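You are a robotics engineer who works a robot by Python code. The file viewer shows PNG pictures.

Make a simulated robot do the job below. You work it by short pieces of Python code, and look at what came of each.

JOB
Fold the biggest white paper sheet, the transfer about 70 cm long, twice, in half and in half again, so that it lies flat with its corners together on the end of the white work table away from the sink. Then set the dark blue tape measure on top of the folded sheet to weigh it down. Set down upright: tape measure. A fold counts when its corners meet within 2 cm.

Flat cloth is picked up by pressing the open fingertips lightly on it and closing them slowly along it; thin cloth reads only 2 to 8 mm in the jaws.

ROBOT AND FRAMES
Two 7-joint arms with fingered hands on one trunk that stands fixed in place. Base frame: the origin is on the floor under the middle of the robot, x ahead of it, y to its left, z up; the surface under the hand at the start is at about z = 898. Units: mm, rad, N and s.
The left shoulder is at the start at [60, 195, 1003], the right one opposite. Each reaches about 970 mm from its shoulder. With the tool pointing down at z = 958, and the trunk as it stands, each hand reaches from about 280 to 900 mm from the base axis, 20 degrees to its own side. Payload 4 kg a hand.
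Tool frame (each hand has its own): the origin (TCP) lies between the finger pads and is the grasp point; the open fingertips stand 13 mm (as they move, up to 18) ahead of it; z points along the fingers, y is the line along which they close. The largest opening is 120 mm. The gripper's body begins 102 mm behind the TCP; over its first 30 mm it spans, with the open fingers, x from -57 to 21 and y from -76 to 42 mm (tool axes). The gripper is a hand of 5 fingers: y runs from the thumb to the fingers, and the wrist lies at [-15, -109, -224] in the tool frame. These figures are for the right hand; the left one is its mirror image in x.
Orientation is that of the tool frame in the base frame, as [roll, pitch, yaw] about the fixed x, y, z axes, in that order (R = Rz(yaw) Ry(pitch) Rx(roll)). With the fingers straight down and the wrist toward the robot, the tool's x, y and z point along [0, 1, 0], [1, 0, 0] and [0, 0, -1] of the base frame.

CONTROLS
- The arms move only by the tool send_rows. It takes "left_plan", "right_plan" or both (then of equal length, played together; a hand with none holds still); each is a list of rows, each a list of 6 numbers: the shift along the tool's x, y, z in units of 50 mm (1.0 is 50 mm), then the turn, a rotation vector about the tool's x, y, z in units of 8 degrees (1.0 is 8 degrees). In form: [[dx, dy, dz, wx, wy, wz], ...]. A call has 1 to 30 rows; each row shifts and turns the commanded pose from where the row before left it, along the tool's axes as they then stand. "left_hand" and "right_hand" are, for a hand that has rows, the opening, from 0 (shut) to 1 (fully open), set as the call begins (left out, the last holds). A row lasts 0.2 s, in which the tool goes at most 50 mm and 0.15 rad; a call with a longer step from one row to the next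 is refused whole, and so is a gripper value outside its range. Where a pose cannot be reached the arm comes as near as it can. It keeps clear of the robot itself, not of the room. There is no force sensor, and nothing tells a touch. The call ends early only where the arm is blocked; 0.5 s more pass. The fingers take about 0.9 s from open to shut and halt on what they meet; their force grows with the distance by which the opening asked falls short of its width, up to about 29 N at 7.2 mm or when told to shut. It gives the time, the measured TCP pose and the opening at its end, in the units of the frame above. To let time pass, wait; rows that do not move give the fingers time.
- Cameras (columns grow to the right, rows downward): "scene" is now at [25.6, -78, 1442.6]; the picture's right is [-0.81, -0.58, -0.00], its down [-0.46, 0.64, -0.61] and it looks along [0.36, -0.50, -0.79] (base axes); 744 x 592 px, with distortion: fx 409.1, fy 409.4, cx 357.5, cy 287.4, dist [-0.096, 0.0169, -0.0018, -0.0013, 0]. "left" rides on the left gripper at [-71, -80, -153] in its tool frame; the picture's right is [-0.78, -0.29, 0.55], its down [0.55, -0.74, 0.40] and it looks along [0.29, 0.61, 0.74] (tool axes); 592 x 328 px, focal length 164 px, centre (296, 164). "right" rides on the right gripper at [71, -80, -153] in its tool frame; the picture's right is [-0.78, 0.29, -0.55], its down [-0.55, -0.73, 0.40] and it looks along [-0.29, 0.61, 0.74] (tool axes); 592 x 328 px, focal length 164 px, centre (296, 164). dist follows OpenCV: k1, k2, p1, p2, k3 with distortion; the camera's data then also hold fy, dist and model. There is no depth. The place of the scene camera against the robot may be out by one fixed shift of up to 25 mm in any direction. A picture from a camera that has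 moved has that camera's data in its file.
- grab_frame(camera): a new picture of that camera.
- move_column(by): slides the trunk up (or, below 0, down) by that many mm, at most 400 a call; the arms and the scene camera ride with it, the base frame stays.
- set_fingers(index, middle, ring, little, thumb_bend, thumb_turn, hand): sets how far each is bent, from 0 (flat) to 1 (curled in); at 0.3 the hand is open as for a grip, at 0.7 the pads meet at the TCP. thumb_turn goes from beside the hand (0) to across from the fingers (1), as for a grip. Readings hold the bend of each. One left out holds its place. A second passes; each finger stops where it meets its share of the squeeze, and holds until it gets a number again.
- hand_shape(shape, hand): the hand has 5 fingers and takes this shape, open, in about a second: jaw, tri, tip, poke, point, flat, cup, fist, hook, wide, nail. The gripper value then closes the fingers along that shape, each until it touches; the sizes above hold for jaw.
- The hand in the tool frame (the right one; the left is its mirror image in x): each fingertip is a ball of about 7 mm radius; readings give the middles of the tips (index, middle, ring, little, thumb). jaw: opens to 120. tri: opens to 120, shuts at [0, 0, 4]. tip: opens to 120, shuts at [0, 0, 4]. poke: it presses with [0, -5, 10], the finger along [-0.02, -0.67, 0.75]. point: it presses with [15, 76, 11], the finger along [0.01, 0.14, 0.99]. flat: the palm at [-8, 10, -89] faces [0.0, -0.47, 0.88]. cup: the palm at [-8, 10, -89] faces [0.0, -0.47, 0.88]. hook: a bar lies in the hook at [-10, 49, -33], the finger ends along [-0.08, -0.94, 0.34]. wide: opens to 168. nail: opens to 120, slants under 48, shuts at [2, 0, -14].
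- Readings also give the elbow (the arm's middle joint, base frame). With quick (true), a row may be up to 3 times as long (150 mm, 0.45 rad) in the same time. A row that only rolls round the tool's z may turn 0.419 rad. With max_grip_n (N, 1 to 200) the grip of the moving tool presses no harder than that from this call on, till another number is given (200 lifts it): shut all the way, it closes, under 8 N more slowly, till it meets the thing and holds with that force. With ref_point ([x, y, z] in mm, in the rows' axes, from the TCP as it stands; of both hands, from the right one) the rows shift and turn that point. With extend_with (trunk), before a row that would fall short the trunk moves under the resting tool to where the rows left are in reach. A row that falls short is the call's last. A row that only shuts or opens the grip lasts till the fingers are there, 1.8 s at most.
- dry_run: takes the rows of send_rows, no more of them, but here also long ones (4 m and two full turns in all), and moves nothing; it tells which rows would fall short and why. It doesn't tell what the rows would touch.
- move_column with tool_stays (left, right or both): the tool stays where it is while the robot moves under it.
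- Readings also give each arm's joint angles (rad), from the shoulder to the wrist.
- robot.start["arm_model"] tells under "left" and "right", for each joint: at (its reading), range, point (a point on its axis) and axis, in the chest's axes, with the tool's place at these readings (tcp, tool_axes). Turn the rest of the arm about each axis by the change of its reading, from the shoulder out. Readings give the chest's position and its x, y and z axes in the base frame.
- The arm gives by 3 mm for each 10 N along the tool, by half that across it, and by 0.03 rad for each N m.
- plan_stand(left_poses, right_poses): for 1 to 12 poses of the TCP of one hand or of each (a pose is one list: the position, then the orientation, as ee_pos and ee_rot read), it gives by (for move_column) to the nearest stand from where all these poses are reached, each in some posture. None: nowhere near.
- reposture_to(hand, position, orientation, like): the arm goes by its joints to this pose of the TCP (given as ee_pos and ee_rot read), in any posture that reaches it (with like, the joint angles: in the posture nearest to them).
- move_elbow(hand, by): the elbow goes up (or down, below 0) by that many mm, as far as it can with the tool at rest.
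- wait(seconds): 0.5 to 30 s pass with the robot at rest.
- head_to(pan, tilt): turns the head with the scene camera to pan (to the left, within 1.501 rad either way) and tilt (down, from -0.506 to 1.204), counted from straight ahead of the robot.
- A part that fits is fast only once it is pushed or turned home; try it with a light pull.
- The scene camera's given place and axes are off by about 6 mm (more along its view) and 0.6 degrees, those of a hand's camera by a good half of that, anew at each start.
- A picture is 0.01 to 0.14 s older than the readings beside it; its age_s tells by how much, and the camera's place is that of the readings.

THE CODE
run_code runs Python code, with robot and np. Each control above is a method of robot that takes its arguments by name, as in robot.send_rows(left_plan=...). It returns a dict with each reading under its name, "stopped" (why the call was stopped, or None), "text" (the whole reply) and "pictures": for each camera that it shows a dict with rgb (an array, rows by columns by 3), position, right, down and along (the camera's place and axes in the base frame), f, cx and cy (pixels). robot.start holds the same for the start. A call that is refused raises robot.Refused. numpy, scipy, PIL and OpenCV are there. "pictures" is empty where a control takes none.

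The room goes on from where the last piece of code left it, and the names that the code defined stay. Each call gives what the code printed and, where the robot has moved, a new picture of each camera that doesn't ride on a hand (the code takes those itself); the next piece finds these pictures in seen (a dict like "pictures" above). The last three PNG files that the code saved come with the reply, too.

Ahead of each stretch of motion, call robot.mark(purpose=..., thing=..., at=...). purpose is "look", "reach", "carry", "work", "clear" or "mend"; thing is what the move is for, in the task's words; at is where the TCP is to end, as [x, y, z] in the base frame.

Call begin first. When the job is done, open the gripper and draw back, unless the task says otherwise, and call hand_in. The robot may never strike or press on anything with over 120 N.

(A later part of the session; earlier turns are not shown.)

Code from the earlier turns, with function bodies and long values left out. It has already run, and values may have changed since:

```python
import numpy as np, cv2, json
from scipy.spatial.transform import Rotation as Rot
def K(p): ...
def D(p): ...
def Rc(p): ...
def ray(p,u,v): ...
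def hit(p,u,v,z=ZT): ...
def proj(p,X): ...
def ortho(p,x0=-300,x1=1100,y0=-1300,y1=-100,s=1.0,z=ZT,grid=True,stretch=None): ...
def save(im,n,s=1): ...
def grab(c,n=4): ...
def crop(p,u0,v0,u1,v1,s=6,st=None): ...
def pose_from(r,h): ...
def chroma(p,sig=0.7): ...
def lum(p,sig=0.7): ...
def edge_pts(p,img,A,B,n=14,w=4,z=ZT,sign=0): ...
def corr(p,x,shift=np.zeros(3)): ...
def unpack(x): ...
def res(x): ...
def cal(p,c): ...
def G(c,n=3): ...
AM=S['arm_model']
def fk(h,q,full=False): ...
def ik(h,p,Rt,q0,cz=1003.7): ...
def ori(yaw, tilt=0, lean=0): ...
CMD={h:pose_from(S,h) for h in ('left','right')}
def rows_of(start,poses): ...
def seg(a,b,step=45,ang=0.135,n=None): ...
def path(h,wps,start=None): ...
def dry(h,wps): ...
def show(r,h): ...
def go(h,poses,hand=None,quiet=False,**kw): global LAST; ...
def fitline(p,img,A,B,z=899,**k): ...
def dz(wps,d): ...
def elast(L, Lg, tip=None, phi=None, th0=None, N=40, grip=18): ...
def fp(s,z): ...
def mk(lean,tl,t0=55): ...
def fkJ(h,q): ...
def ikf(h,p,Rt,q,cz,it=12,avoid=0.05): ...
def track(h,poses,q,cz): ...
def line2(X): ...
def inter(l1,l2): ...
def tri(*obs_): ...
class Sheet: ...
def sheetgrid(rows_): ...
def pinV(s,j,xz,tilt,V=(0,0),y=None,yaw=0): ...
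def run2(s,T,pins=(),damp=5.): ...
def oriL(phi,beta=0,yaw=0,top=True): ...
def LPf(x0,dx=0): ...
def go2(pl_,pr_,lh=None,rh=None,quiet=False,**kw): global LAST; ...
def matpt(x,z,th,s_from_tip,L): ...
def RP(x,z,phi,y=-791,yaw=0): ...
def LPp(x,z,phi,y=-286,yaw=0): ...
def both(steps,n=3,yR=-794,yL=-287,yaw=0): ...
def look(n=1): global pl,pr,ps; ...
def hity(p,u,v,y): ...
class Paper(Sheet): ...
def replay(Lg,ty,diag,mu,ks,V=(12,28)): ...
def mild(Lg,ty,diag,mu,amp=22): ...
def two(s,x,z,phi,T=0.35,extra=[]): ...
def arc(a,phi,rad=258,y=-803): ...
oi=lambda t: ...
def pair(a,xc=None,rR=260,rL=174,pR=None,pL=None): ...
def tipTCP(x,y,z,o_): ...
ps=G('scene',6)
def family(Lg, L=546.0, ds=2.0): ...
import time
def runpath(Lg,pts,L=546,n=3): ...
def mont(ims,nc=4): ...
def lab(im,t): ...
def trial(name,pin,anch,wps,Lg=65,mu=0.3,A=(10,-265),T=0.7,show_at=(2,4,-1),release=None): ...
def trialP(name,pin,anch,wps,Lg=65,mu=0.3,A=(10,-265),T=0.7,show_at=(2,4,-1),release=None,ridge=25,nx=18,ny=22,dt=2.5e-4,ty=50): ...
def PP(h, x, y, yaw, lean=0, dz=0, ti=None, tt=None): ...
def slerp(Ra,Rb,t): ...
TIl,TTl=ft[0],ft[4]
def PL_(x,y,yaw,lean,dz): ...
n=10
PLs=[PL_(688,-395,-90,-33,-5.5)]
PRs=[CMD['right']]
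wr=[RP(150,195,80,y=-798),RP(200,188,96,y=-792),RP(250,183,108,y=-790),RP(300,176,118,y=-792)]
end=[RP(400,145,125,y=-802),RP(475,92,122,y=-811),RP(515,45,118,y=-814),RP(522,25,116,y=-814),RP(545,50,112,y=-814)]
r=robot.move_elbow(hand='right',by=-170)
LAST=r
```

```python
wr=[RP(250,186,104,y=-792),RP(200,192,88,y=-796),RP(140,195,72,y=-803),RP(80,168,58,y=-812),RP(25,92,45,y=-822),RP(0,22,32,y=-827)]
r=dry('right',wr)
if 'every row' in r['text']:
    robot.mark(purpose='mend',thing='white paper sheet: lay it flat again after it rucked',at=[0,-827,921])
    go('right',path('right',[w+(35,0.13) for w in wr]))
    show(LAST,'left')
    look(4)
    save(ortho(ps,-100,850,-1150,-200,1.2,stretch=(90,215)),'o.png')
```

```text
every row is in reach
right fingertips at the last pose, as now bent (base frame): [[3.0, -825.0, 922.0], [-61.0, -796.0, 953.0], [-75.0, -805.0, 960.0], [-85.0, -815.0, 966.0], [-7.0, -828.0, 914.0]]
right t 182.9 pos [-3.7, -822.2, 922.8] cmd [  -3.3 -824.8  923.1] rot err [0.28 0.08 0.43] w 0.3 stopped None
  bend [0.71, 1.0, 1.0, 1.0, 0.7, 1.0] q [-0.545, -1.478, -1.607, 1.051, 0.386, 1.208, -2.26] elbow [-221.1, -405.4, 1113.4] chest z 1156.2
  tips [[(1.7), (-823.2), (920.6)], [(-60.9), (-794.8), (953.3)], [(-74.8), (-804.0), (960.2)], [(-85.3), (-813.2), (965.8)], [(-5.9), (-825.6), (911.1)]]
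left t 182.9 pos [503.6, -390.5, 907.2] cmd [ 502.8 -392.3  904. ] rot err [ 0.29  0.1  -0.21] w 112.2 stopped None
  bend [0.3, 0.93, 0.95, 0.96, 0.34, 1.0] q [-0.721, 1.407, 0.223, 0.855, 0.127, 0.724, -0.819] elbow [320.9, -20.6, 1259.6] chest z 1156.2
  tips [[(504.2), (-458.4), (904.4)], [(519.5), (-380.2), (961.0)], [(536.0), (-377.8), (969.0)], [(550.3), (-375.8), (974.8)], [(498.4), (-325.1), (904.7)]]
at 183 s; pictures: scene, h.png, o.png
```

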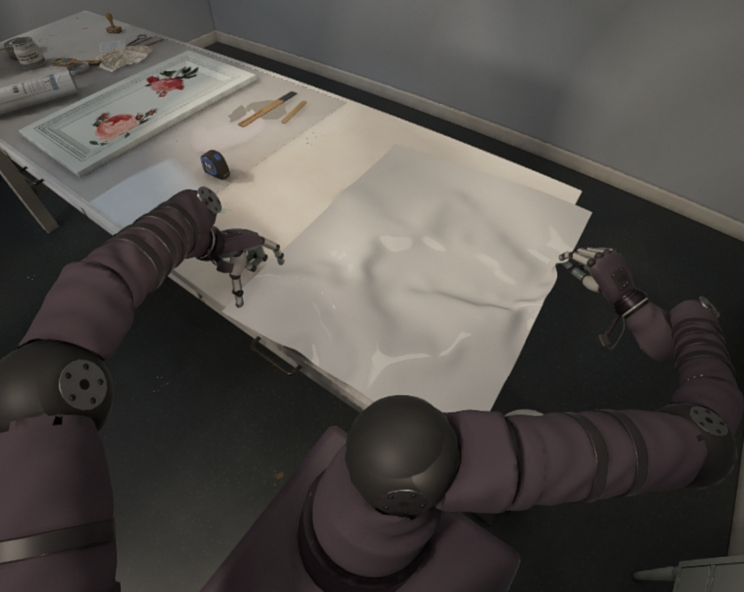

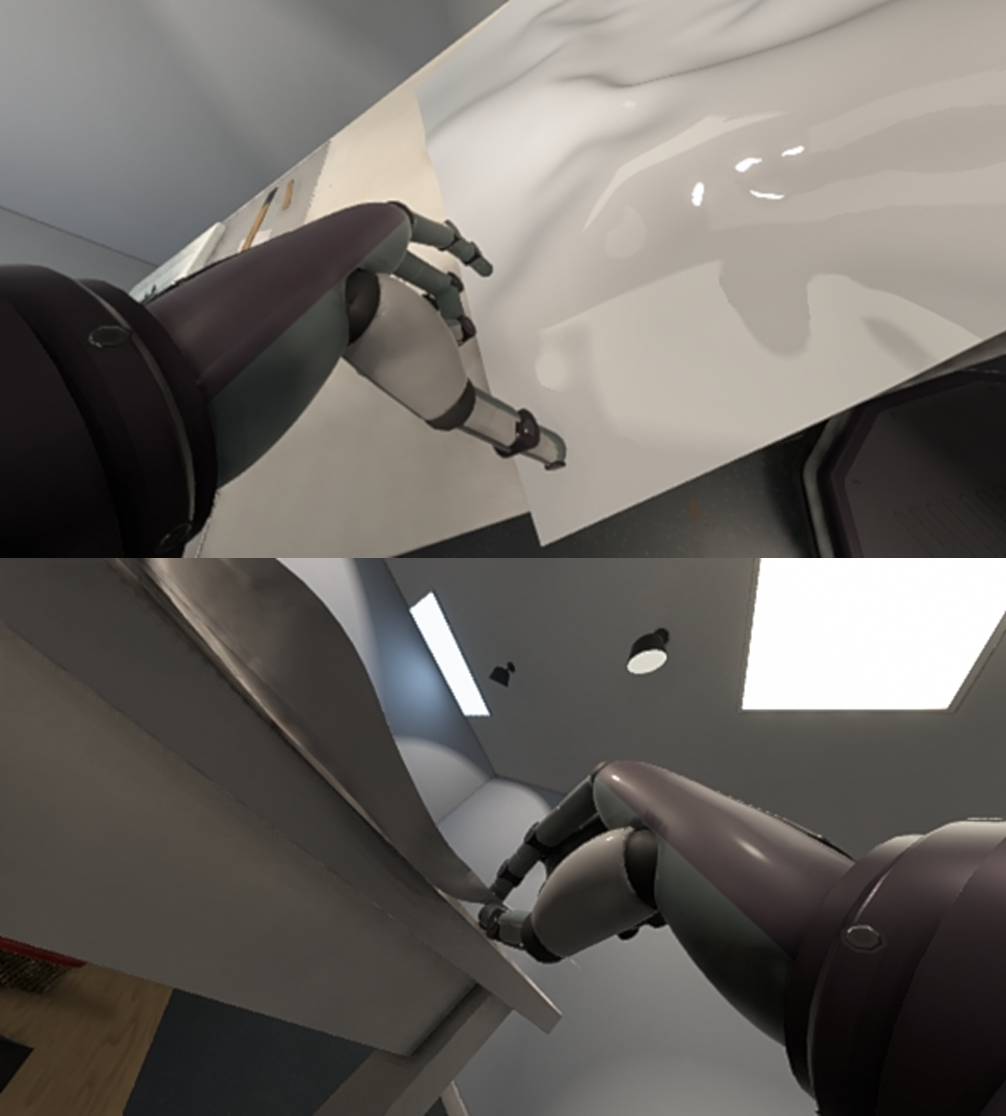

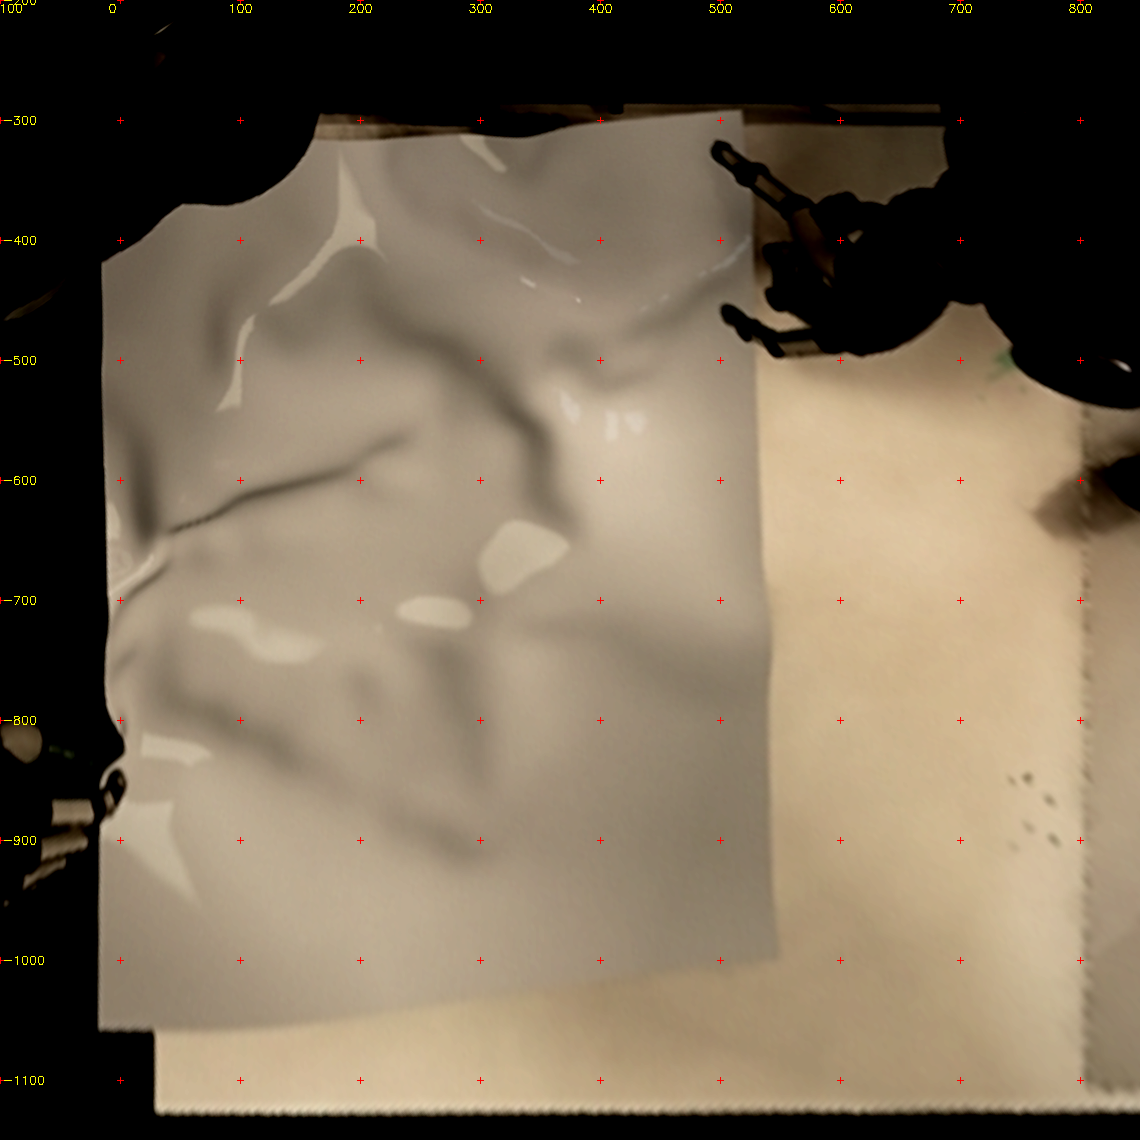

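```python
def runpath2(Lg,pts,L=546,n=2,N=30):
    th=np.linspace(0.3,1.5,N); out=[]
    P=[np.array(pts[0],float)]
    for a,b in zip(pts[:-1],pts[1:]):
        for k in range(1,n+1): P.append(np.array(a)+(np.array(b)-np.array(a))*k/n)
    for p_ in P:
        th,x,z,F=elast(L,Lg,tip=p_,th0=th,N=N)
        out.append((p_,F[0]/(L-F[1]),np.degrees(th[-1]),x.min()))
    return out
for name,pts in dict(steep=[(-120,510),(-90,480),(-90,420),(-100,330),(-100,220),(-70,120),(-20,40)],
                     steep2=[(-150,490),(-150,440),(-170,370),(-180,290),(-170,200),(-110,120),(-20,40)]).items():
    for Lg in (65,100,150,250):
        o=runpath2(Lg,pts); print(name,Lg,' '.join('(%d,%d) %.2f/%d'%(*p_,m,a) for p_,m,a,xm in o))
qR=np.array(LAST['right_joint angles'])
for x,z,phi in ((350,480,80),(350,510,80),(350,510,65),(400,510,70),(400,480,90),(420,420,105),(430,330,120),(440,220,130),(470,120,130)):
    p_,o_=RP(x,z,phi,y=-800); w=p_+o_@[-15,-109,-224]; print(x,z,phi,w.round(),np.linalg.norm(w-[60,-198,1167]).round())
```

```text
steep 65 (-120,510) -0.28/88 (-105,495) 0.07/90 (-90,480) 0.22/92 (-90,450) 0.25/94 (-90,420) 0.25/96 (-95,375) 0.24/100 (-100,330) 0.21/104 (-100,275) 0.19/111 (-100,220) 0.16/121 (-85,170) 0.12/131 (-70,120) 0.08/141 (-45,80) 0.04/145 (-20,40) -0.02/138
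steep 100 (-120,510) 0.04/90 (-105,495) 0.20/94 (-90,480) 0.28/97 (-90,450) 0.36/99 (-90,420) 0.36/102 (-95,375) 0.32/109 (-100,330) 0.29/117 (-100,275) 0.25/131 (-100,220) 0.21/146 (-85,170) 0.16/163 (-70,120) 0.12/179 (-45,80) 0.08/191 (-20,40) 0.05/202
steep 150 (-120,510) 0.16/94 (-105,495) 0.23/100 (-90,480) 0.27/105 (-90,450) 0.34/110 (-90,420) 0.40/114 (-95,375) 0.40/121 (-100,330) 0.34/131 (-100,275) 0.28/146 (-100,220) 0.20/162 (-85,170) 0.13/179 (-70,120) 0.05/197 (-45,80) -0.00/211 (-20,40) -0.05/224
steep 250 (-120,510) 0.21/97 (-105,495) 0.22/106 (-90,480) 0.22/113 (-90,450) 0.26/120 (-90,420) 0.29/126 (-95,375) 0.36/133 (-100,330) 0.38/139 (-100,275) 0.26/153 (-100,220) 0.14/168 (-85,170) 0.02/185 (-70,120) -0.10/204 (-45,80) -0.21/219 (-20,40) -0.30/234
steep2 65 (-150,490) -0.41/87 (-150,465) -0.13/88 (-150,440) 0.07/90 (-160,405) 0.13/93 (-170,370) 0.16/96 (-175,330) 0.18/100 (-180,290) 0.18/106 (-175,245) 0.17/115 (-170,200) 0.15/127 (-140,160) 0.12/139 (-110,120) 0.09/148 (-65,80) 0.05/151 (-20,40) -0.02/138
steep2 100 (-150,490) 0.02/90 (-150,465) 0.15/92 (-150,440) 0.23/94 (-160,405) 0.25/98 (-170,370) 0.25/103 (-175,330) 0.26/110 (-180,290) 0.24/119 (-175,245) 0.22/133 (-170,200) 0.19/149 (-140,160) 0.15/165 (-110,120) 0.11/180 (-65,80) 0.08/192 (-20,40) 0.05/202
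steep2 150 (-150,490) 0.19/94 (-150,465) 0.27/99 (-150,440) 0.33/103 (-160,405) 0.39/106 (-170,370) 0.38/111 (-175,330) 0.34/120 (-180,290) 0.31/130 (-175,245) 0.25/144 (-170,200) 0.19/160 (-140,160) 0.12/178 (-110,120) 0.04/195 (-65,80) -0.01/211 (-20,40) -0.05/224
steep2 250 (-150,490) 0.27/99 (-150,465) 0.31/106 (-150,440) 0.35/112 (-160,405) 0.41/116 (-170,370) 0.47/119 (-175,330) 0.45/126 (-180,290) 0.37/135 (-175,245) 0.27/148 (-170,200) 0.16/163 (-140,160) 0.03/181 (-110,120) -0.09/200 (-65,80) -0.21/218 (-20,40) -0.30/234
350 480 80 [ 207. -699. 1562.] 655.0
350 510 80 [ 207. -699. 1592.] 673.0
350 510 65 [ 164. -699. 1549.] 638.0
400 510 70 [ 227. -699. 1565.] 661.0
400 480 90 [ 291. -699. 1584.] 692.0
420 420 105 [ 368. -699. 1546.] 699.0
430 330 120 [ 438. -699. 1461.] 693.0
440 220 130 [ 489. -699. 1346.] 683.0
470 120 130 [ 519. -699. 1246.] 684.0
at 183 s; pictures: none, as the robot has not moved
```

```python
def wpath(S,pins_fn,wps,T=0.6,extra=()):
    for w in wps: S.run(T,list(pins_fn(w))+list(extra))
t=time.time(); ims=[]
for Lg,ty,dg,nx,ny in ((65,8,0,13,16),(65,15,0,13,16),(50,15,0,13,16),(65,8,2,17,21),(50,25,1,17,21),(80,6,0,17,21)):
    S=Paper((-30,-298),1.6,Lg=Lg,ty=ty,mu=0.4,diag=dg,nx=nx,ny=ny,dt=2.5e-4); i=S.idx(0,530); an=[(S.idx(*a),S.x[S.idx(*a)].copy()) for a in ((530,35),(530,170))]; p0=S.x[i].copy()
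    for w in ((25,5,92),(105,20,205),(205,35,200),(310,35,188)): S.run(0.7,[(i,p0+w)]+an)
    ims.append(lab(S.draw(),'%d %d %d %d'%(Lg,ty,dg,nx))); print(S.corners().tolist())
    for w in ((205,35,200),(105,20,205),(25,5,92),(3,0,25)): S.run(0.6,[(i,p0+w)]+an)
    ims.append(lab(S.draw(),'back zmax %d'%S.x[:,2].max()))
print(time.time()-t); save(mont(ims,4),'a.png')
```

```text
[[292.0, -297.0, 14.0], [533.0, -282.0, 0.0], [554.0, -983.0, 0.0], [243.0, -887.0, 128.0]]
[[262.0, -272.0, 94.0], [533.0, -282.0, 0.0], [554.0, -983.0, 0.0], [181.0, -860.0, 105.0]]
[[291.0, -281.0, 55.0], [533.0, -282.0, 0.0], [554.0, -983.0, 0.0], [239.0, -842.0, 66.0]]
[[297.0, -290.0, 25.0], [533.0, -282.0, 0.0], [555.0, -983.0, 0.0], [389.0, -910.0, 104.0]]
[[53.0, -403.0, 0.0], [533.0, -282.0, 0.0], [553.0, -983.0, 0.0], [356.0, -951.0, 166.0]]
[[288.0, -280.0, 51.0], [533.0, -282.0, 0.0], [556.0, -983.0, 0.0], [384.0, -925.0, 124.0]]
57.12388634681702
at 183 s; pictures: a.png
```

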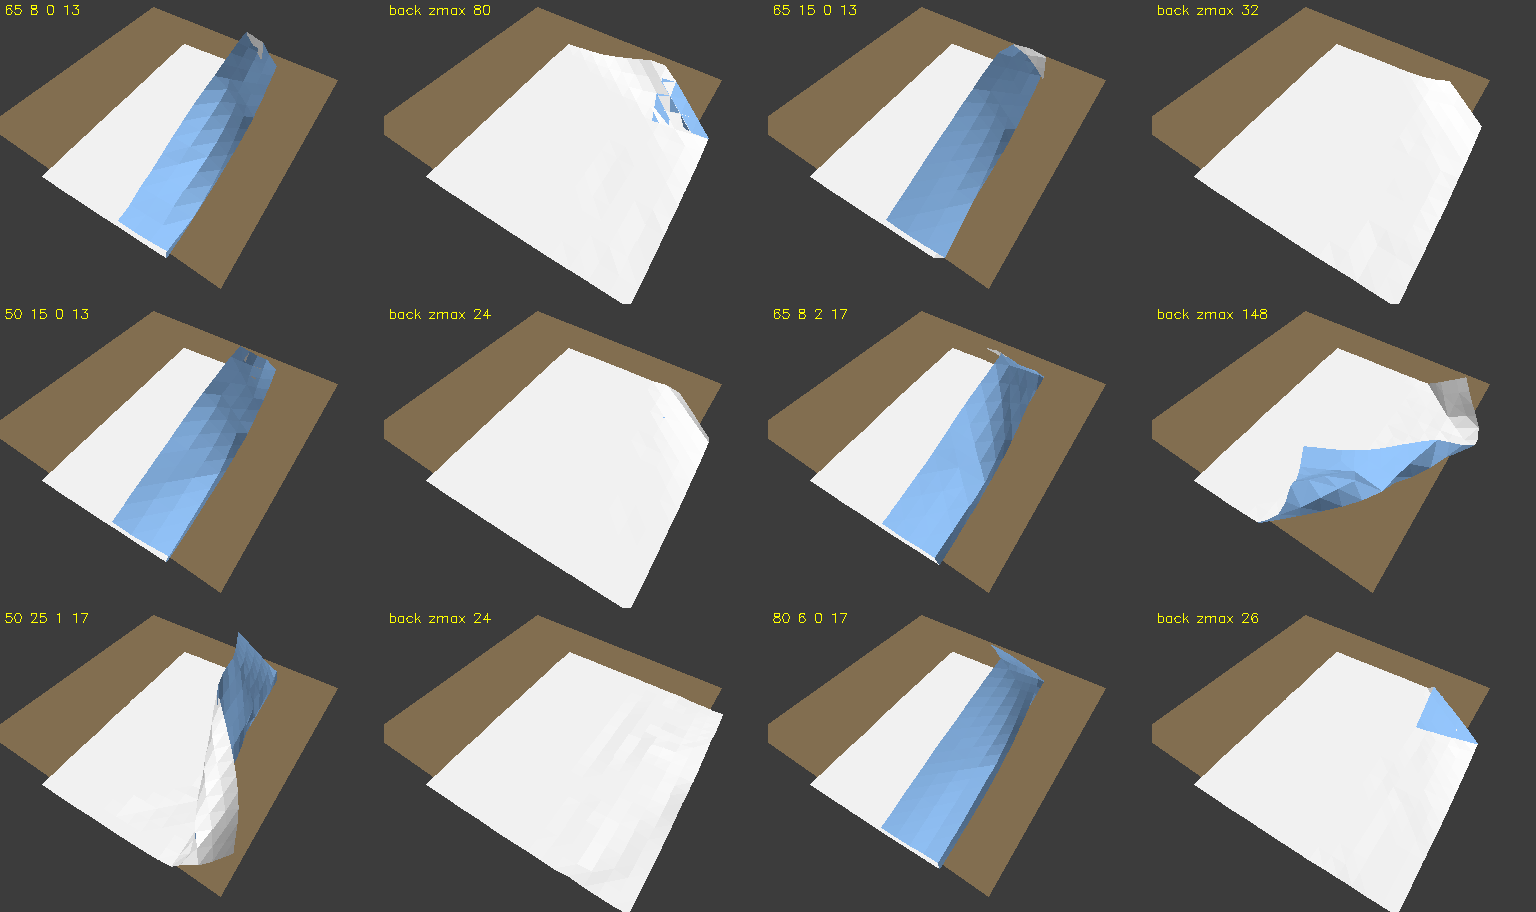

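```python
robot.mark(purpose='clear',thing='white paper sheet',at=[-45,-805,940])
p_,o_=CMD['right']
PRs=[CMD['right']]+seg(CMD['right'],(p_-48*o_[:,2],o_),n=3)
pl0,ol0=CMD['left']; PLs=seg(CMD['left'],(pl0+[10,10,60],ol0),n=4)
go2(PLs,PRs,rh=0.3)
look(6)
save(ortho(ps,-100,850,-1150,-200,1.2,stretch=(90,215)),'o.png')
save(crop(ps,200,130,620,430,3,st=(100,215)),'a.png')
```

```text
left t 185.4 pos [513.5, -381.0, 965.4] cmd [ 512.8 -382.3  964. ] rot err [-0.16  0.04 -0.15] w 115.9 stopped None
  bend [0.3, 0.93, 0.95, 0.96, 0.25, 0.97] q [-0.726, 1.309, 0.213, 0.857, 0.138, 0.81, -0.794] elbow [314.6, -11.5, 1284.3] chest z 1150.1
  tips [[(514.1), (-448.9), (963.1)], [(529.5), (-370.3), (1019.1)], [(545.9), (-367.8), (1027.1)], [(560.2), (-365.7), (1032.9)], [(510.7), (-314.3), (962.4)]]
right t 185.4 pos [-37.6, -799.8, 944.7] cmd [ -38.6 -800.8  945.1] rot err [0.45 0.08 0.43] w 35.3 stopped None
  bend [0.58, 0.93, 0.95, 0.96, 0.58, 1.0] q [-0.476, -1.332, -1.803, 1.075, 0.627, 1.314, -2.334] elbow [-231.6, -397.7, 1157.1] chest z 1150.1
  tips [[(-21.7), (-802.4), (963.5)], [(-85.8), (-778.8), (966.9)], [(-101.9), (-787.6), (973.5)], [(-112.9), (-795.0), (979.0)], [(-48.2), (-801.6), (921.4)]]
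at 185 s; pictures: scene, h.png, o.png, a.png
```

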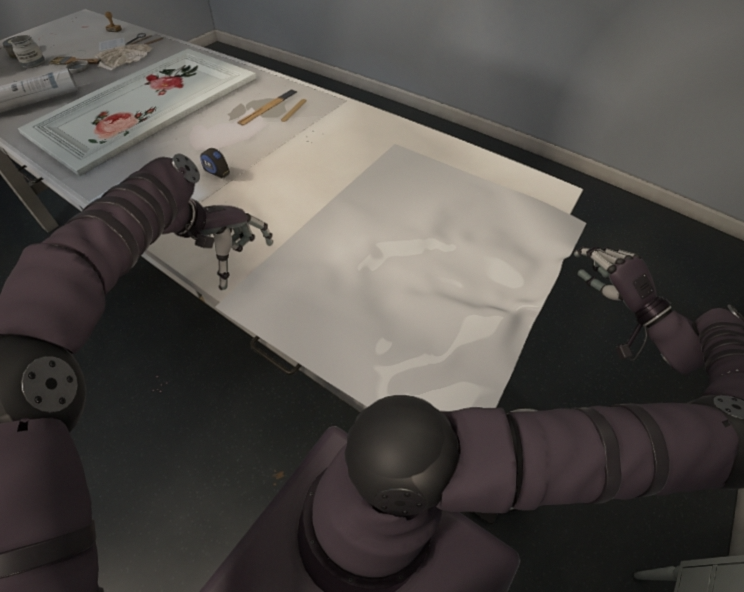

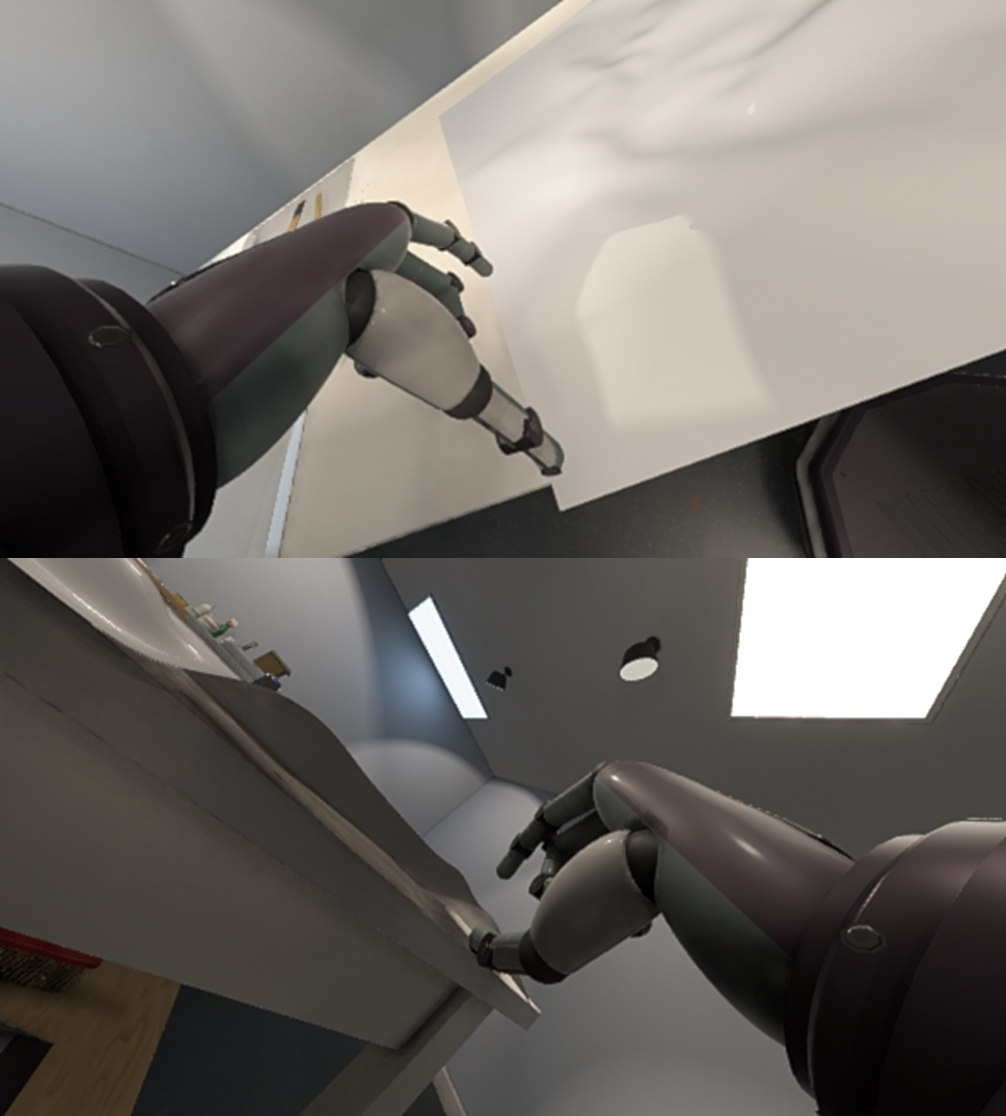

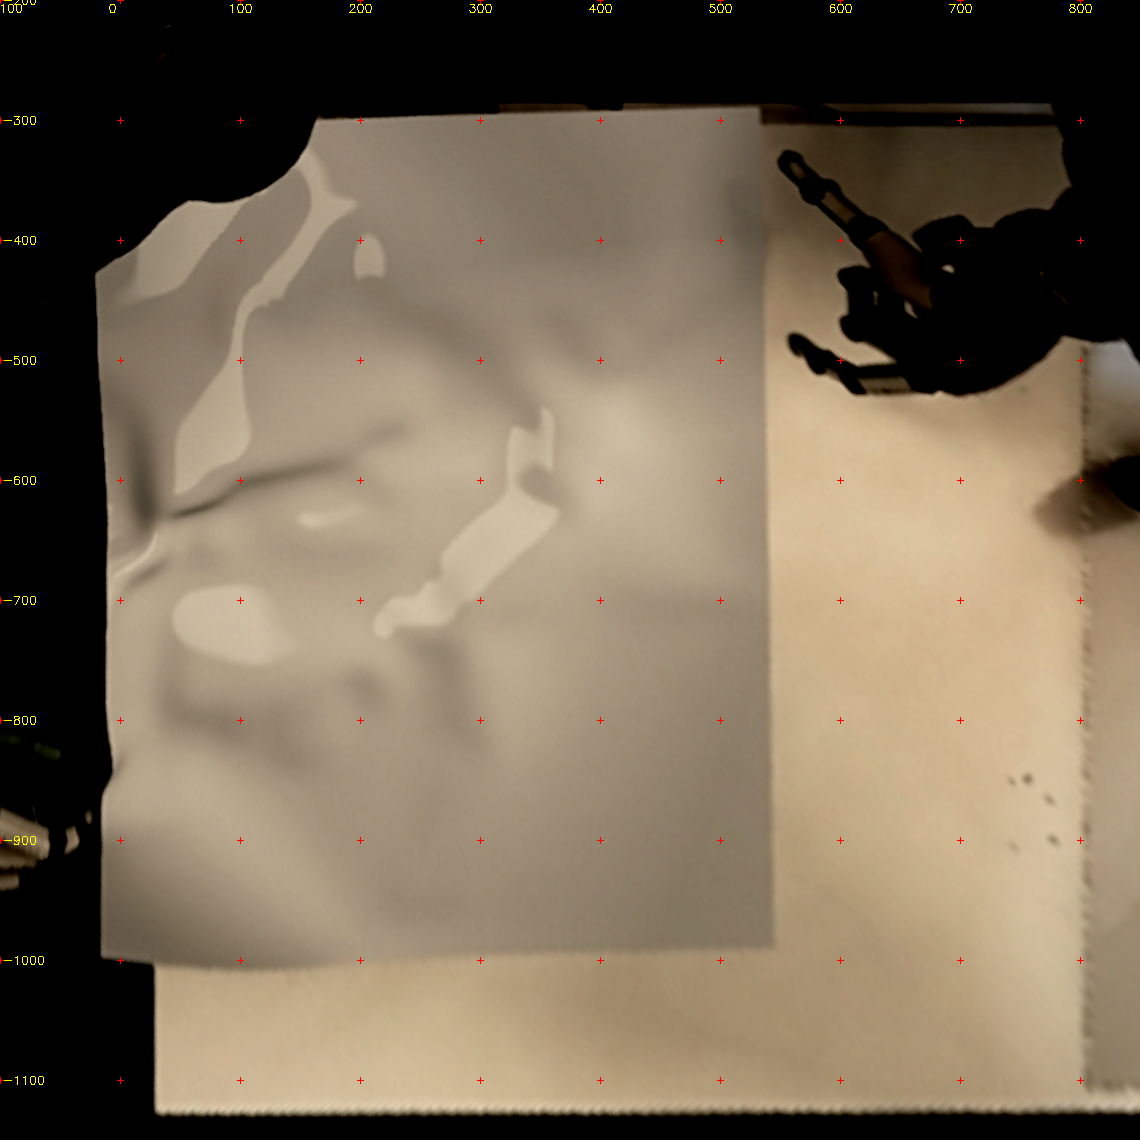

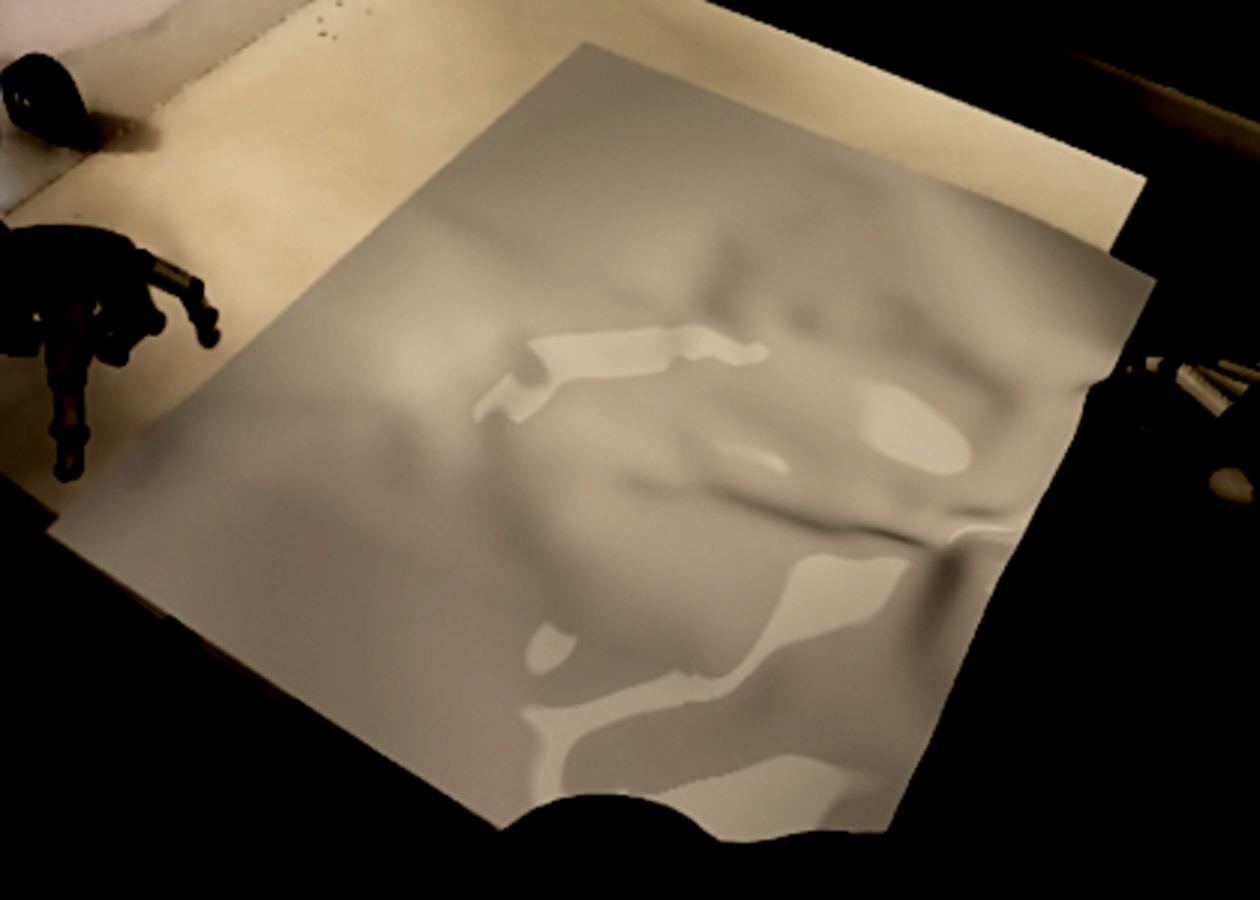

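```python
RG={h:np.array(AM[h]['range']) for h in ('left','right')}; print(RG['right'].round(2).tolist())
def NP(x,y,z,phi,lean=0,yaw=-90):
    o_=ori(yaw,90-phi,lean); return (np.array([x,y,899+z])-4.5*o_[:,2],o_)
def iks(h,pose,cz=1160,n=14,seed=0):
    rng=np.random.default_rng(seed); rg=RG[h]; out=[]
    for k in range(n):
        q,e,pts=ikf(h,pose[0],pose[1],rng.uniform(rg[:,0],rg[:,1])*0.8+rg.mean(1)*0.2,cz,30)
        if e<1: out.append((np.minimum(q-rg[:,0],rg[:,1]-q).min(),q,pts))
    return sorted(out,key=lambda a:-a[0])
for x in (280,340,400):
    for lean in (-50,-35,-20,0):
        s=iks('right',NP(x,-288,0,35,lean)); p_,o_=NP(x,-288,0,35,lean)
        print(x,lean,'wrist',(p_+o_@[-15,-109,-224]).round(),len(s),[(round(a[0],2),a[1].round(1).tolist(),a[2][3].round().tolist()) for a in s[:2]])
```

```text
[[-2.25, 2.25], [-1.47, 2.06], [-2.57, 2.57], [0.03, 2.57], [-2.86, 2.86], [-2.01, 2.01], [-3.0, 3.0]]
280 -50 wrist [  95. -115.  887.] 2 [(np.float64(0.19), [-0.6, 1.8, -0.2, 2.3, 1.8, -1.8, 1.3], [340.0, 16.0, 1109.0]), (np.float64(0.13), [-0.5, 1.8, -0.2, 2.3, 1.7, -1.9, 1.3], [352.0, -1.0, 1105.0])]
280 -35 wrist [137. -79. 912.] 3 [(np.float64(0.21), [-0.5, 1.6, -0.1, 2.4, 1.8, -1.8, 1.0], [368.0, -20.0, 1175.0]), (np.float64(0.18), [-0.5, 1.6, -0.1, 2.4, 1.8, -1.8, 1.0], [375.0, -33.0, 1171.0])]
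280 -20 wrist [188. -54. 930.] 5 [(np.float64(0.25), [-0.5, 1.4, -0.1, 2.3, 1.9, -1.7, 0.6], [366.0, -34.0, 1236.0]), (np.float64(0.21), [-0.4, 1.4, -0.1, 2.3, 1.8, -1.8, 0.7], [386.0, -71.0, 1225.0])]
280 0 wrist [265. -38. 941.] 8 [(np.float64(0.35), [-0.8, 1.3, -0.4, 2.2, 2.2, -1.4, 0.0], [315.0, 15.0, 1289.0]), (np.float64(0.26), [-0.4, 1.3, -0.1, 2.2, 2.0, -1.7, 0.3], [385.0, -104.0, 1269.0])]
340 -50 wrist [ 155. -115.  887.] 2 [(np.float64(0.21), [-0.6, 1.7, -0.3, 2.3, 1.6, -1.8, 1.1], [353.0, 4.0, 1157.0]), (np.float64(0.15), [-0.5, 1.7, -0.2, 2.3, 1.6, -1.9, 1.1], [363.0, -12.0, 1156.0])]
340 -35 wrist [197. -79. 912.] 3 [(np.float64(0.23), [-0.5, 1.5, -0.2, 2.3, 1.7, -1.8, 0.8], [370.0, -34.0, 1218.0]), (np.float64(0.18), [-0.5, 1.5, -0.2, 2.3, 1.7, -1.8, 0.8], [379.0, -51.0, 1215.0])]
340 -20 wrist [248. -54. 930.] 4 [(np.float64(0.35), [-0.6, 1.3, -0.3, 2.2, 1.9, -1.6, 0.4], [349.0, -20.0, 1269.0]), (np.float64(0.18), [-0.4, 1.3, -0.1, 2.2, 1.7, -1.8, 0.5], [386.0, -93.0, 1255.0])]
340 0 wrist [325. -38. 941.] 8 [(np.float64(0.48), [-0.9, 1.4, -0.6, 2.1, 2.2, -1.3, -0.2], [301.0, 31.0, 1289.0]), (np.float64(0.21), [-0.3, 1.2, -0.1, 2.1, 1.9, -1.8, 0.1], [384.0, -119.0, 1282.0])]
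400 -50 wrist [ 215. -115.  887.] 2 [(np.float64(0.2), [-0.6, 1.5, -0.3, 2.2, 1.5, -1.8, 0.9], [366.0, -20.0, 1194.0]), (np.float64(0.15), [-0.5, 1.5, -0.3, 2.2, 1.5, -1.9, 0.9], [374.0, -35.0, 1195.0])]
400 -35 wrist [257. -79. 912.] 6 [(np.float64(0.29), [-0.6, 1.4, -0.3, 2.2, 1.6, -1.7, 0.6], [366.0, -39.0, 1247.0]), (np.float64(0.17), [-0.4, 1.4, -0.2, 2.2, 1.5, -1.8, 0.6], [383.0, -76.0, 1244.0])]
400 -20 wrist [308. -54. 930.] 7 [(np.float64(0.47), [-0.7, 1.3, -0.4, 2.1, 1.9, -1.5, 0.2], [331.0, -1.0, 1280.0]), (np.float64(0.16), [-0.3, 1.2, -0.1, 2.1, 1.6, -1.8, 0.3], [386.0, -113.0, 1271.0])]
400 0 wrist [385. -38. 941.] 7 [(np.float64(0.63), [-0.9, 1.4, -0.7, 1.9, 2.2, -1.3, -0.3], [306.0, 30.0, 1281.0]), (np.float64(0.17), [-0.3, 1.2, -0.1, 1.9, 1.8, -1.8, -0.1], [385.0, -128.0, 1284.0])]
at 185 s; pictures: none, as the robot has not moved
```

```python
def SP(x,y,z,phi,tilt=60,lean=0):
    o_=Rot.from_euler('x',phi,degrees=True).as_matrix()@ori(0,tilt,lean); return (np.array([x,y,899+z])-4.5*o_[:,2],o_)
for y in (-330,-370,-420):
    for tilt in (60,75):
      for lean in (-45,-25,0):
        p_,o_=SP(0,y,0,0,tilt,lean); s=iks('right',(p_,o_),n=16)
        print(y,tilt,lean,'wrist',(p_+o_@[-15,-109,-224]).round(),len(s),[(float(round(a[0],2)),a[1].round(1).tolist(),a[2][3].round().tolist()) for a in s[:2]])
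```

```text
-330 60 -45 wrist [-185. -502.  880.] 3 [(0.23, [-0.4, -1.2, -2.2, 1.8, 0.2, 1.8, -2.2], [-238.0, -378.0, 1215.0]), (0.23, [-0.4, -1.2, -2.3, 1.8, 0.2, 1.8, -2.2], [-234.0, -384.0, 1217.0])]
-330 60 -25 wrist [-228. -440.  905.] 4 [(0.32, [-0.2, -1.1, -2.2, 1.9, 0.2, 1.6, -2.4], [-259.0, -324.0, 1245.0]), (0.26, [-0.1, -1.2, -2.2, 1.9, 0.2, 1.6, -2.3], [-271.0, -299.0, 1234.0])]
-330 60 0 wrist [-252. -345.  919.] 4 [(0.15, [0.2, -1.3, -2.1, 2.1, 0.2, 1.5, -2.5], [-286.0, -183.0, 1239.0]), (0.01, [2.1, 1.0, -0.6, 2.2, -2.6, -2.0, -0.8], [-112.0, -499.0, 1219.0])]
-330 75 -45 wrist [-174. -502.  833.] 3 [(0.06, [-0.3, -1.4, -2.1, 1.8, 0.1, 1.9, -2.2], [-260.0, -347.0, 1148.0]), (0.06, [-0.4, -1.3, -2.3, 1.7, 0.2, 2.0, -2.3], [-240.0, -383.0, 1167.0])]
-330 75 -25 wrist [-222. -440.  846.] 3 [(0.16, [-0.3, -1.3, -2.3, 1.8, 0.2, 1.8, -2.5], [-268.0, -327.0, 1184.0]), (0.15, [-0.2, -1.3, -2.3, 1.8, 0.2, 1.8, -2.5], [-270.0, -322.0, 1183.0])]
-330 75 0 wrist [-249. -345.  853.] 1 [(0.07, [0.0, -1.4, -2.3, 1.9, 0.3, 1.7, -2.6], [-292.0, -227.0, 1190.0])]
-370 60 -45 wrist [-185. -542.  880.] 4 [(0.18, [-0.5, -1.2, -2.2, 1.7, 0.2, 1.8, -2.2], [-227.0, -397.0, 1208.0]), (0.17, [-0.5, -1.2, -2.3, 1.7, 0.2, 1.8, -2.2], [-223.0, -402.0, 1210.0])]
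-370 60 -25 wrist [-228. -480.  905.] 4 [(0.32, [-0.3, -1.1, -2.2, 1.8, 0.3, 1.7, -2.4], [-249.0, -350.0, 1240.0]), (0.27, [-0.2, -1.2, -2.1, 1.8, 0.2, 1.7, -2.3], [-262.0, -326.0, 1229.0])]
-370 60 0 wrist [-252. -385.  919.] 3 [(0.15, [0.1, -1.3, -2.1, 2.0, 0.2, 1.5, -2.5], [-287.0, -211.0, 1232.0]), (0.0, [2.3, 0.9, -0.3, 2.2, -2.5, -1.9, -0.5], [-140.0, -471.0, 1256.0])]
-370 75 -45 wrist [-174. -542.  833.] 1 [(0.01, [-0.4, -1.4, -2.1, 1.6, 0.2, 2.0, -2.1], [-250.0, -365.0, 1138.0])]
-370 75 -25 wrist [-222. -480.  846.] 1 [(0.12, [-0.3, -1.3, -2.2, 1.7, 0.3, 1.9, -2.4], [-261.0, -344.0, 1177.0])]
-370 75 0 wrist [-249. -385.  853.] 1 [(0.09, [-0.1, -1.4, -2.2, 1.8, 0.4, 1.7, -2.6], [-289.0, -255.0, 1185.0])]
-420 60 -45 wrist [-185. -592.  880.] 2 [(0.1, [-0.5, -1.2, -2.2, 1.6, 0.3, 1.9, -2.1], [-212.0, -419.0, 1195.0]), (0.1, [-0.6, -1.2, -2.2, 1.6, 0.3, 1.9, -2.1], [-209.0, -423.0, 1197.0])]
-420 60 -25 wrist [-228. -530.  905.] 3 [(0.27, [-0.3, -1.2, -2.1, 1.7, 0.3, 1.7, -2.3], [-249.0, -357.0, 1220.0]), (0.27, [-0.4, -1.1, -2.2, 1.7, 0.4, 1.7, -2.3], [-238.0, -374.0, 1228.0])]
-420 60 0 wrist [-252. -435.  919.] 1 [(0.16, [0.0, -1.3, -2.0, 1.9, 0.3, 1.5, -2.4], [-285.0, -247.0, 1224.0])]
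-420 75 -45 wrist [-174. -592.  833.] 0 []
-420 75 -25 wrist [-222. -530.  846.] 1 [(0.08, [-0.4, -1.3, -2.2, 1.6, 0.4, 1.9, -2.3], [-248.0, -370.0, 1166.0])]
-420 75 0 wrist [-249. -435.  853.] 1 [(0.09, [-0.1, -1.4, -2.2, 1.7, 0.5, 1.7, -2.6], [-282.0, -286.0, 1178.0])]
at 185 s; pictures: none, as the robot has not moved
```

```python
L=684
def solve1(Lg,tip,th0=None,N=36):
    th,x,z,F=elast(L,Lg,tip=tip,th0=th0 if th0 is not None else np.linspace(0,1,N)**3*1.4,N=N); return th,F[0]/(L-F[1]),np.degrees(th[-1]),x.min()
for Lg in (65,90):
  for z in (100,200,300,400,450,500,540):
    row=[]; th=None
    for d in np.linspace(-np.sqrt(L*L-z*z)+8,-(L-z)*0.9,22):
        th,m,a,xm=solve1(Lg,(d,z),th); row.append((d,m,a))
    row=np.array(row); k=np.argmax(row[:,1]>0.12) or len(row); row=row[:k+1]
    print(Lg,z,' '.join('mu%.2f: d=%d/%d'%(m,np.interp(m,row[:,1],row[:,0]),np.interp(m,row[:,1],row[:,2])) for m in (-0.5,-0.3,0,0.1)))
for Lg in (65,90,130):
  for name,pts in dict(a=[(-290,480),(-250,440),(-220,370),(-190,290),(-150,210),(-100,140),(-50,80)],b=[(-290,480),(-280,420),(-280,330),(-260,230),(-190,150),(-110,110),(-50,80)],c=[(-290,480),(-200,470),(-130,420),(-100,330),(-90,230),(-70,140),(-50,80)]).items():
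    o=runpath2(Lg,pts,L=L,n=1,N=36); print(Lg,name,' '.join('(%d,%d) %.2f/%d/%d'%(*p_,m,a,xm) for p_,m,a,xm in o))
```

```text
65 100 mu-0.50: d=-656/42 mu-0.30: d=-652/48 mu0.00: d=-634/67 mu0.10: d=-525/146
65 200 mu-0.50: d=-600/60 mu-0.30: d=-588/66 mu0.00: d=-538/88 mu0.10: d=-438/116
65 300 mu-0.50: d=-606/42 mu-0.30: d=-606/42 mu0.00: d=-606/42 mu0.10: d=-606/42
65 400 mu-0.50: d=-546/51 mu-0.30: d=-546/51 mu0.00: d=-546/51 mu0.10: d=-546/51
65 450 mu-0.50: d=-507/55 mu-0.30: d=-507/55 mu0.00: d=-507/55 mu0.10: d=-507/55
65 500 mu-0.50: d=-458/60 mu-0.30: d=-458/60 mu0.00: d=-458/60 mu0.10: d=-458/60
65 540 mu-0.50: d=-411/65 mu-0.30: d=-411/65 mu0.00: d=-411/65 mu0.10: d=-411/65
90 100 mu-0.50: d=-658/40 mu-0.30: d=-655/43 mu0.00: d=-645/55 mu0.10: d=-639/62
90 200 mu-0.50: d=-603/58 mu-0.30: d=-594/63 mu0.00: d=-559/81 mu0.10: d=-518/99
90 300 mu-0.50: d=-606/42 mu-0.30: d=-606/42 mu0.00: d=-606/42 mu0.10: d=-606/42
90 400 mu-0.50: d=-546/51 mu-0.30: d=-546/51 mu0.00: d=-546/51 mu0.10: d=-546/51
90 450 mu-0.50: d=-507/55 mu-0.30: d=-507/55 mu0.00: d=-507/55 mu0.10: d=-507/55
90 500 mu-0.50: d=-458/60 mu-0.30: d=-458/60 mu0.00: d=-458/60 mu0.10: d=-458/60
90 540 mu-0.50: d=-411/65 mu-0.30: d=-411/65 mu0.00: d=-411/65 mu0.10: d=-411/65
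65 a (-290,480) -0.11/87/-289 (-250,440) 0.10/93/-281 (-220,370) 0.15/101/-321 (-190,290) 0.14/110/-356 (-150,210) 0.09/116/-367 (-100,140) 0.01/105/-342 (-50,80) -0.01/117/-327
65 b (-290,480) -0.11/87/-289 (-280,420) 0.08/93/-303 (-280,330) 0.13/102/-366 (-260,230) 0.12/119/-413 (-190,150) 0.07/131/-405 (-110,110) -0.02/100/-342 (-50,80) -0.01/117/-327
65 c (-290,480) -0.11/87/-289 (-200,470) 0.13/94/-247 (-130,420) 0.18/100/-261 (-100,330) 0.15/105/-298 (-90,230) 0.09/108/-327 (-70,140) -0.02/93/-306 (-50,80) -0.01/117/-327
90 a (-290,480) -0.04/89/-289 (-250,440) 0.15/96/-291 (-220,370) 0.19/108/-328 (-190,290) 0.18/124/-360 (-150,210) 0.14/143/-372 (-100,140) 0.09/157/-362 (-50,80) 0.05/164/-341
90 b (-290,480) -0.04/89/-289 (-280,420) 0.13/96/-313 (-280,330) 0.17/110/-372 (-260,230) 0.15/137/-414 (-190,150) 0.11/161/-404 (-110,110) 0.08/166/-370 (-50,80) 0.05/164/-341
90 c (-290,480) -0.04/89/-289 (-200,470) 0.19/97/-256 (-130,420) 0.23/106/-268 (-100,330) 0.19/118/-305 (-90,230) 0.14/135/-338 (-70,140) 0.09/153/-346 (-50,80) 0.05/164/-341
130 a (-290,480) 0.10/92/-296 (-250,440) 0.24/103/-304 (-220,370) 0.25/120/-335 (-190,290) 0.22/141/-361 (-150,210) 0.16/165/-367 (-100,140) 0.11/185/-352 (-50,80) 0.06/199/-327
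130 b (-290,480) 0.10/92/-296 (-280,420) 0.22/103/-326 (-280,330) 0.23/122/-378 (-260,230) 0.18/152/-413 (-190,150) 0.11/182/-397 (-110,110) 0.08/193/-358 (-50,80) 0.06/199/-327
130 c (-290,480) 0.10/92/-296 (-200,470) 0.27/104/-269 (-130,420) 0.29/117/-276 (-100,330) 0.24/137/-308 (-90,230) 0.18/160/-334 (-70,140) 0.11/184/-337 (-50,80) 0.06/199/-327
at 185 s; pictures: none, as the robot has not moved
```

```python
FP=[(-284,0,0,35),(-290,60,35,50),(-300,150,58,65),(-310,280,76,78),(-318,400,84,84),(-322,510,87,87),(-360,470,93,93),(-385,390,100,100),(-415,300,112,108),(-455,210,122,108),(-505,140,125,100),(-555,80,130,92),(-580,40,145,88)]
def fold_poses(FP,xL,leanL,leanR,dv=22,xR=-11,tilts=None):
    A=[];B=[]
    for k,(y,z,phi,ph) in enumerate(FP):
        A.append(NP(xL,y,z,ph,leanL)); f=np.radians(phi); tl=60+(min(k,3)/3*12)
        B.append(SP(xR,y-dv*np.cos(f),z-dv*np.sin(f),phi,tl,leanR))
    return A,B
for leanR in (-25,-10,5):
    A,B=fold_poses(FP,400,-25,leanR)
    s=iks('right',B[0],n=16); 
    if not s: print(leanR,'none'); continue
    s=[a for a in s if a[1][1]<0]
    P=path('right',B[1:],start=B[0]); out=track('right',P,s[0][1],1160)
    print('leanR',leanR,len(out),len(P),round(out[-1][1],1))
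    for (q,e,pts),p_ in list(zip(out,P))[::4]: print('   ',p_[0].round(),q.round(2),pts[3].round())
for leanL in (-25,-10):
    A,B=fold_poses(FP,400,leanL,-25)
    s=iks('left',A[0],n=16); P=path('left',A[1:],start=A[0]); out=track('left',P,s[0][1],1160)
    print('leanL',leanL,len(out),len(P),round(out[-1][1],1),s[0][1].round(2))
    for (q,e,pts),p_ in list(zip(out,P))[::4]: print('   ',p_[0].round(),q.round(2),pts[3].round())
```

```text
leanR -25 14 34 21.3
    [ -15. -308.  910.] [-0.16 -1.16 -2.28  1.94  0.22  1.7  -2.35] [-264. -312. 1242.]
    [ -15. -311.  947.] [-0.19 -1.21 -2.36  1.89  0.39  1.81 -1.93] [-268. -313. 1224.]
    [ -15. -314. 1030.] [-0.04 -1.11 -2.35  2.03  0.57  1.84 -1.55] [-266. -277. 1273.]
    [ -15. -319. 1196.] [ 0.37 -0.67 -2.17  2.28  0.86  2.01 -1.11] [-172. -231. 1426.]
leanR -10 13 34 8.3
    [ -15. -307.  910.] [-0.01 -1.16 -2.28  2.    0.27  1.61 -2.5 ] [-273. -264. 1261.]
    [ -15. -310.  948.] [-0.04 -1.13 -2.35  1.98  0.42  1.68 -2.07] [-269. -275. 1265.]
    [ -15. -313. 1031.] [ 0.09 -0.98 -2.33  2.1   0.59  1.74 -1.69] [-248. -255. 1326.]
    [ -15. -318. 1197.] [ 0.48 -0.49 -2.14  2.25  0.85  2.01 -1.24] [-119. -244. 1463.]
leanR 5 13 34 19.5
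    [ -15. -306.  911.] [ 0.17 -1.19 -2.27  2.07  0.31  1.53 -2.64] [-276. -206. 1272.]
    [ -15. -309.  948.] [ 0.13 -1.07 -2.32  2.08  0.46  1.56 -2.22] [-263. -231. 1302.]
    [ -15. -313. 1032.] [ 0.23 -0.84 -2.29  2.18  0.62  1.64 -1.84] [-219. -234. 1376.]
    [ -15. -318. 1198.] [ 0.61 -0.29 -2.11  2.24  0.85  2.01 -1.41] [ -57. -268. 1487.]
leanL -25 30 30 0.0 [-0.25  1.31  0.36  2.22 -0.68 -1.34 -0.89]
    [ 398. -284.  932.] [-0.31  1.15  0.42  2.27 -0.48 -1.19 -0.9 ] [ 375.  122. 1306.]
    [ 398. -298. 1053.] [-0.68  0.67  0.39  2.14  0.17 -0.47 -1.01] [ 243.  127. 1456.]
    [ 398. -312. 1223.] [-1.57  0.57 -0.56  1.68  0.44  0.38 -0.94] [  80.   86. 1497.]
    [ 398. -320. 1376.] [-1.57  0.66 -0.63  1.15  0.28  0.92 -0.73] [  82.   59. 1486.]
    [ 398. -373. 1333.] [-1.48  0.93 -0.56  0.83  0.23  1.13 -0.67] [ 106.  -21. 1437.]
    [ 398. -416. 1203.] [-1.46  1.19 -0.53  0.73  0.18  1.15 -0.63] [ 118.  -85. 1370.]
    [ 398. -481. 1078.] [-1.44  1.4  -0.5   0.69  0.22  0.91 -0.56] [ 124. -123. 1304.]
    [ 398. -568.  963.] [-1.38  1.69 -0.47  0.49  0.24  0.6  -0.43] [ 140. -147. 1206.]
leanL -10 30 30 21.3 [-0.53  1.24  0.01  2.15 -0.84 -1.42 -0.35]
    [ 399. -284.  932.] [-0.62  1.08  0.01  2.21 -0.75 -1.24 -0.29] [ 328.   61. 1349.]
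    [ 399. -298. 1053.] [-0.84  0.66  0.03  2.17 -0.74 -0.48  0.03] [ 222.  109. 1463.]
    [ 399. -312. 1223.] [-0.23  0.76  1.12  1.78 -1.03  0.65  0.15] [ 301.  194. 1419.]
    [ 399. -320. 1377.] [-0.51  0.85  1.23  1.16 -0.93  1.23 -0.07] [ 280.  117. 1427.]
    [ 399. -373. 1333.] [-0.82  1.08  1.13  0.75 -1.05  1.46 -0.17] [ 252.    8. 1391.]
    [ 399. -416. 1203.] [-0.95  1.33  1.05  0.57 -1.14  1.5  -0.23] [ 234.  -66. 1325.]
    [ 399. -481. 1078.] [-0.96  1.52  0.99  0.58 -1.18  1.24 -0.18] [ 237.  -93. 1265.]
    [ 399. -568.  963.] [-1.01  1.83  1.34  0.36 -1.55  0.92 -0.23] [ 209. -126. 1173.]
at 185 s; pictures: none, as the robot has not moved
```

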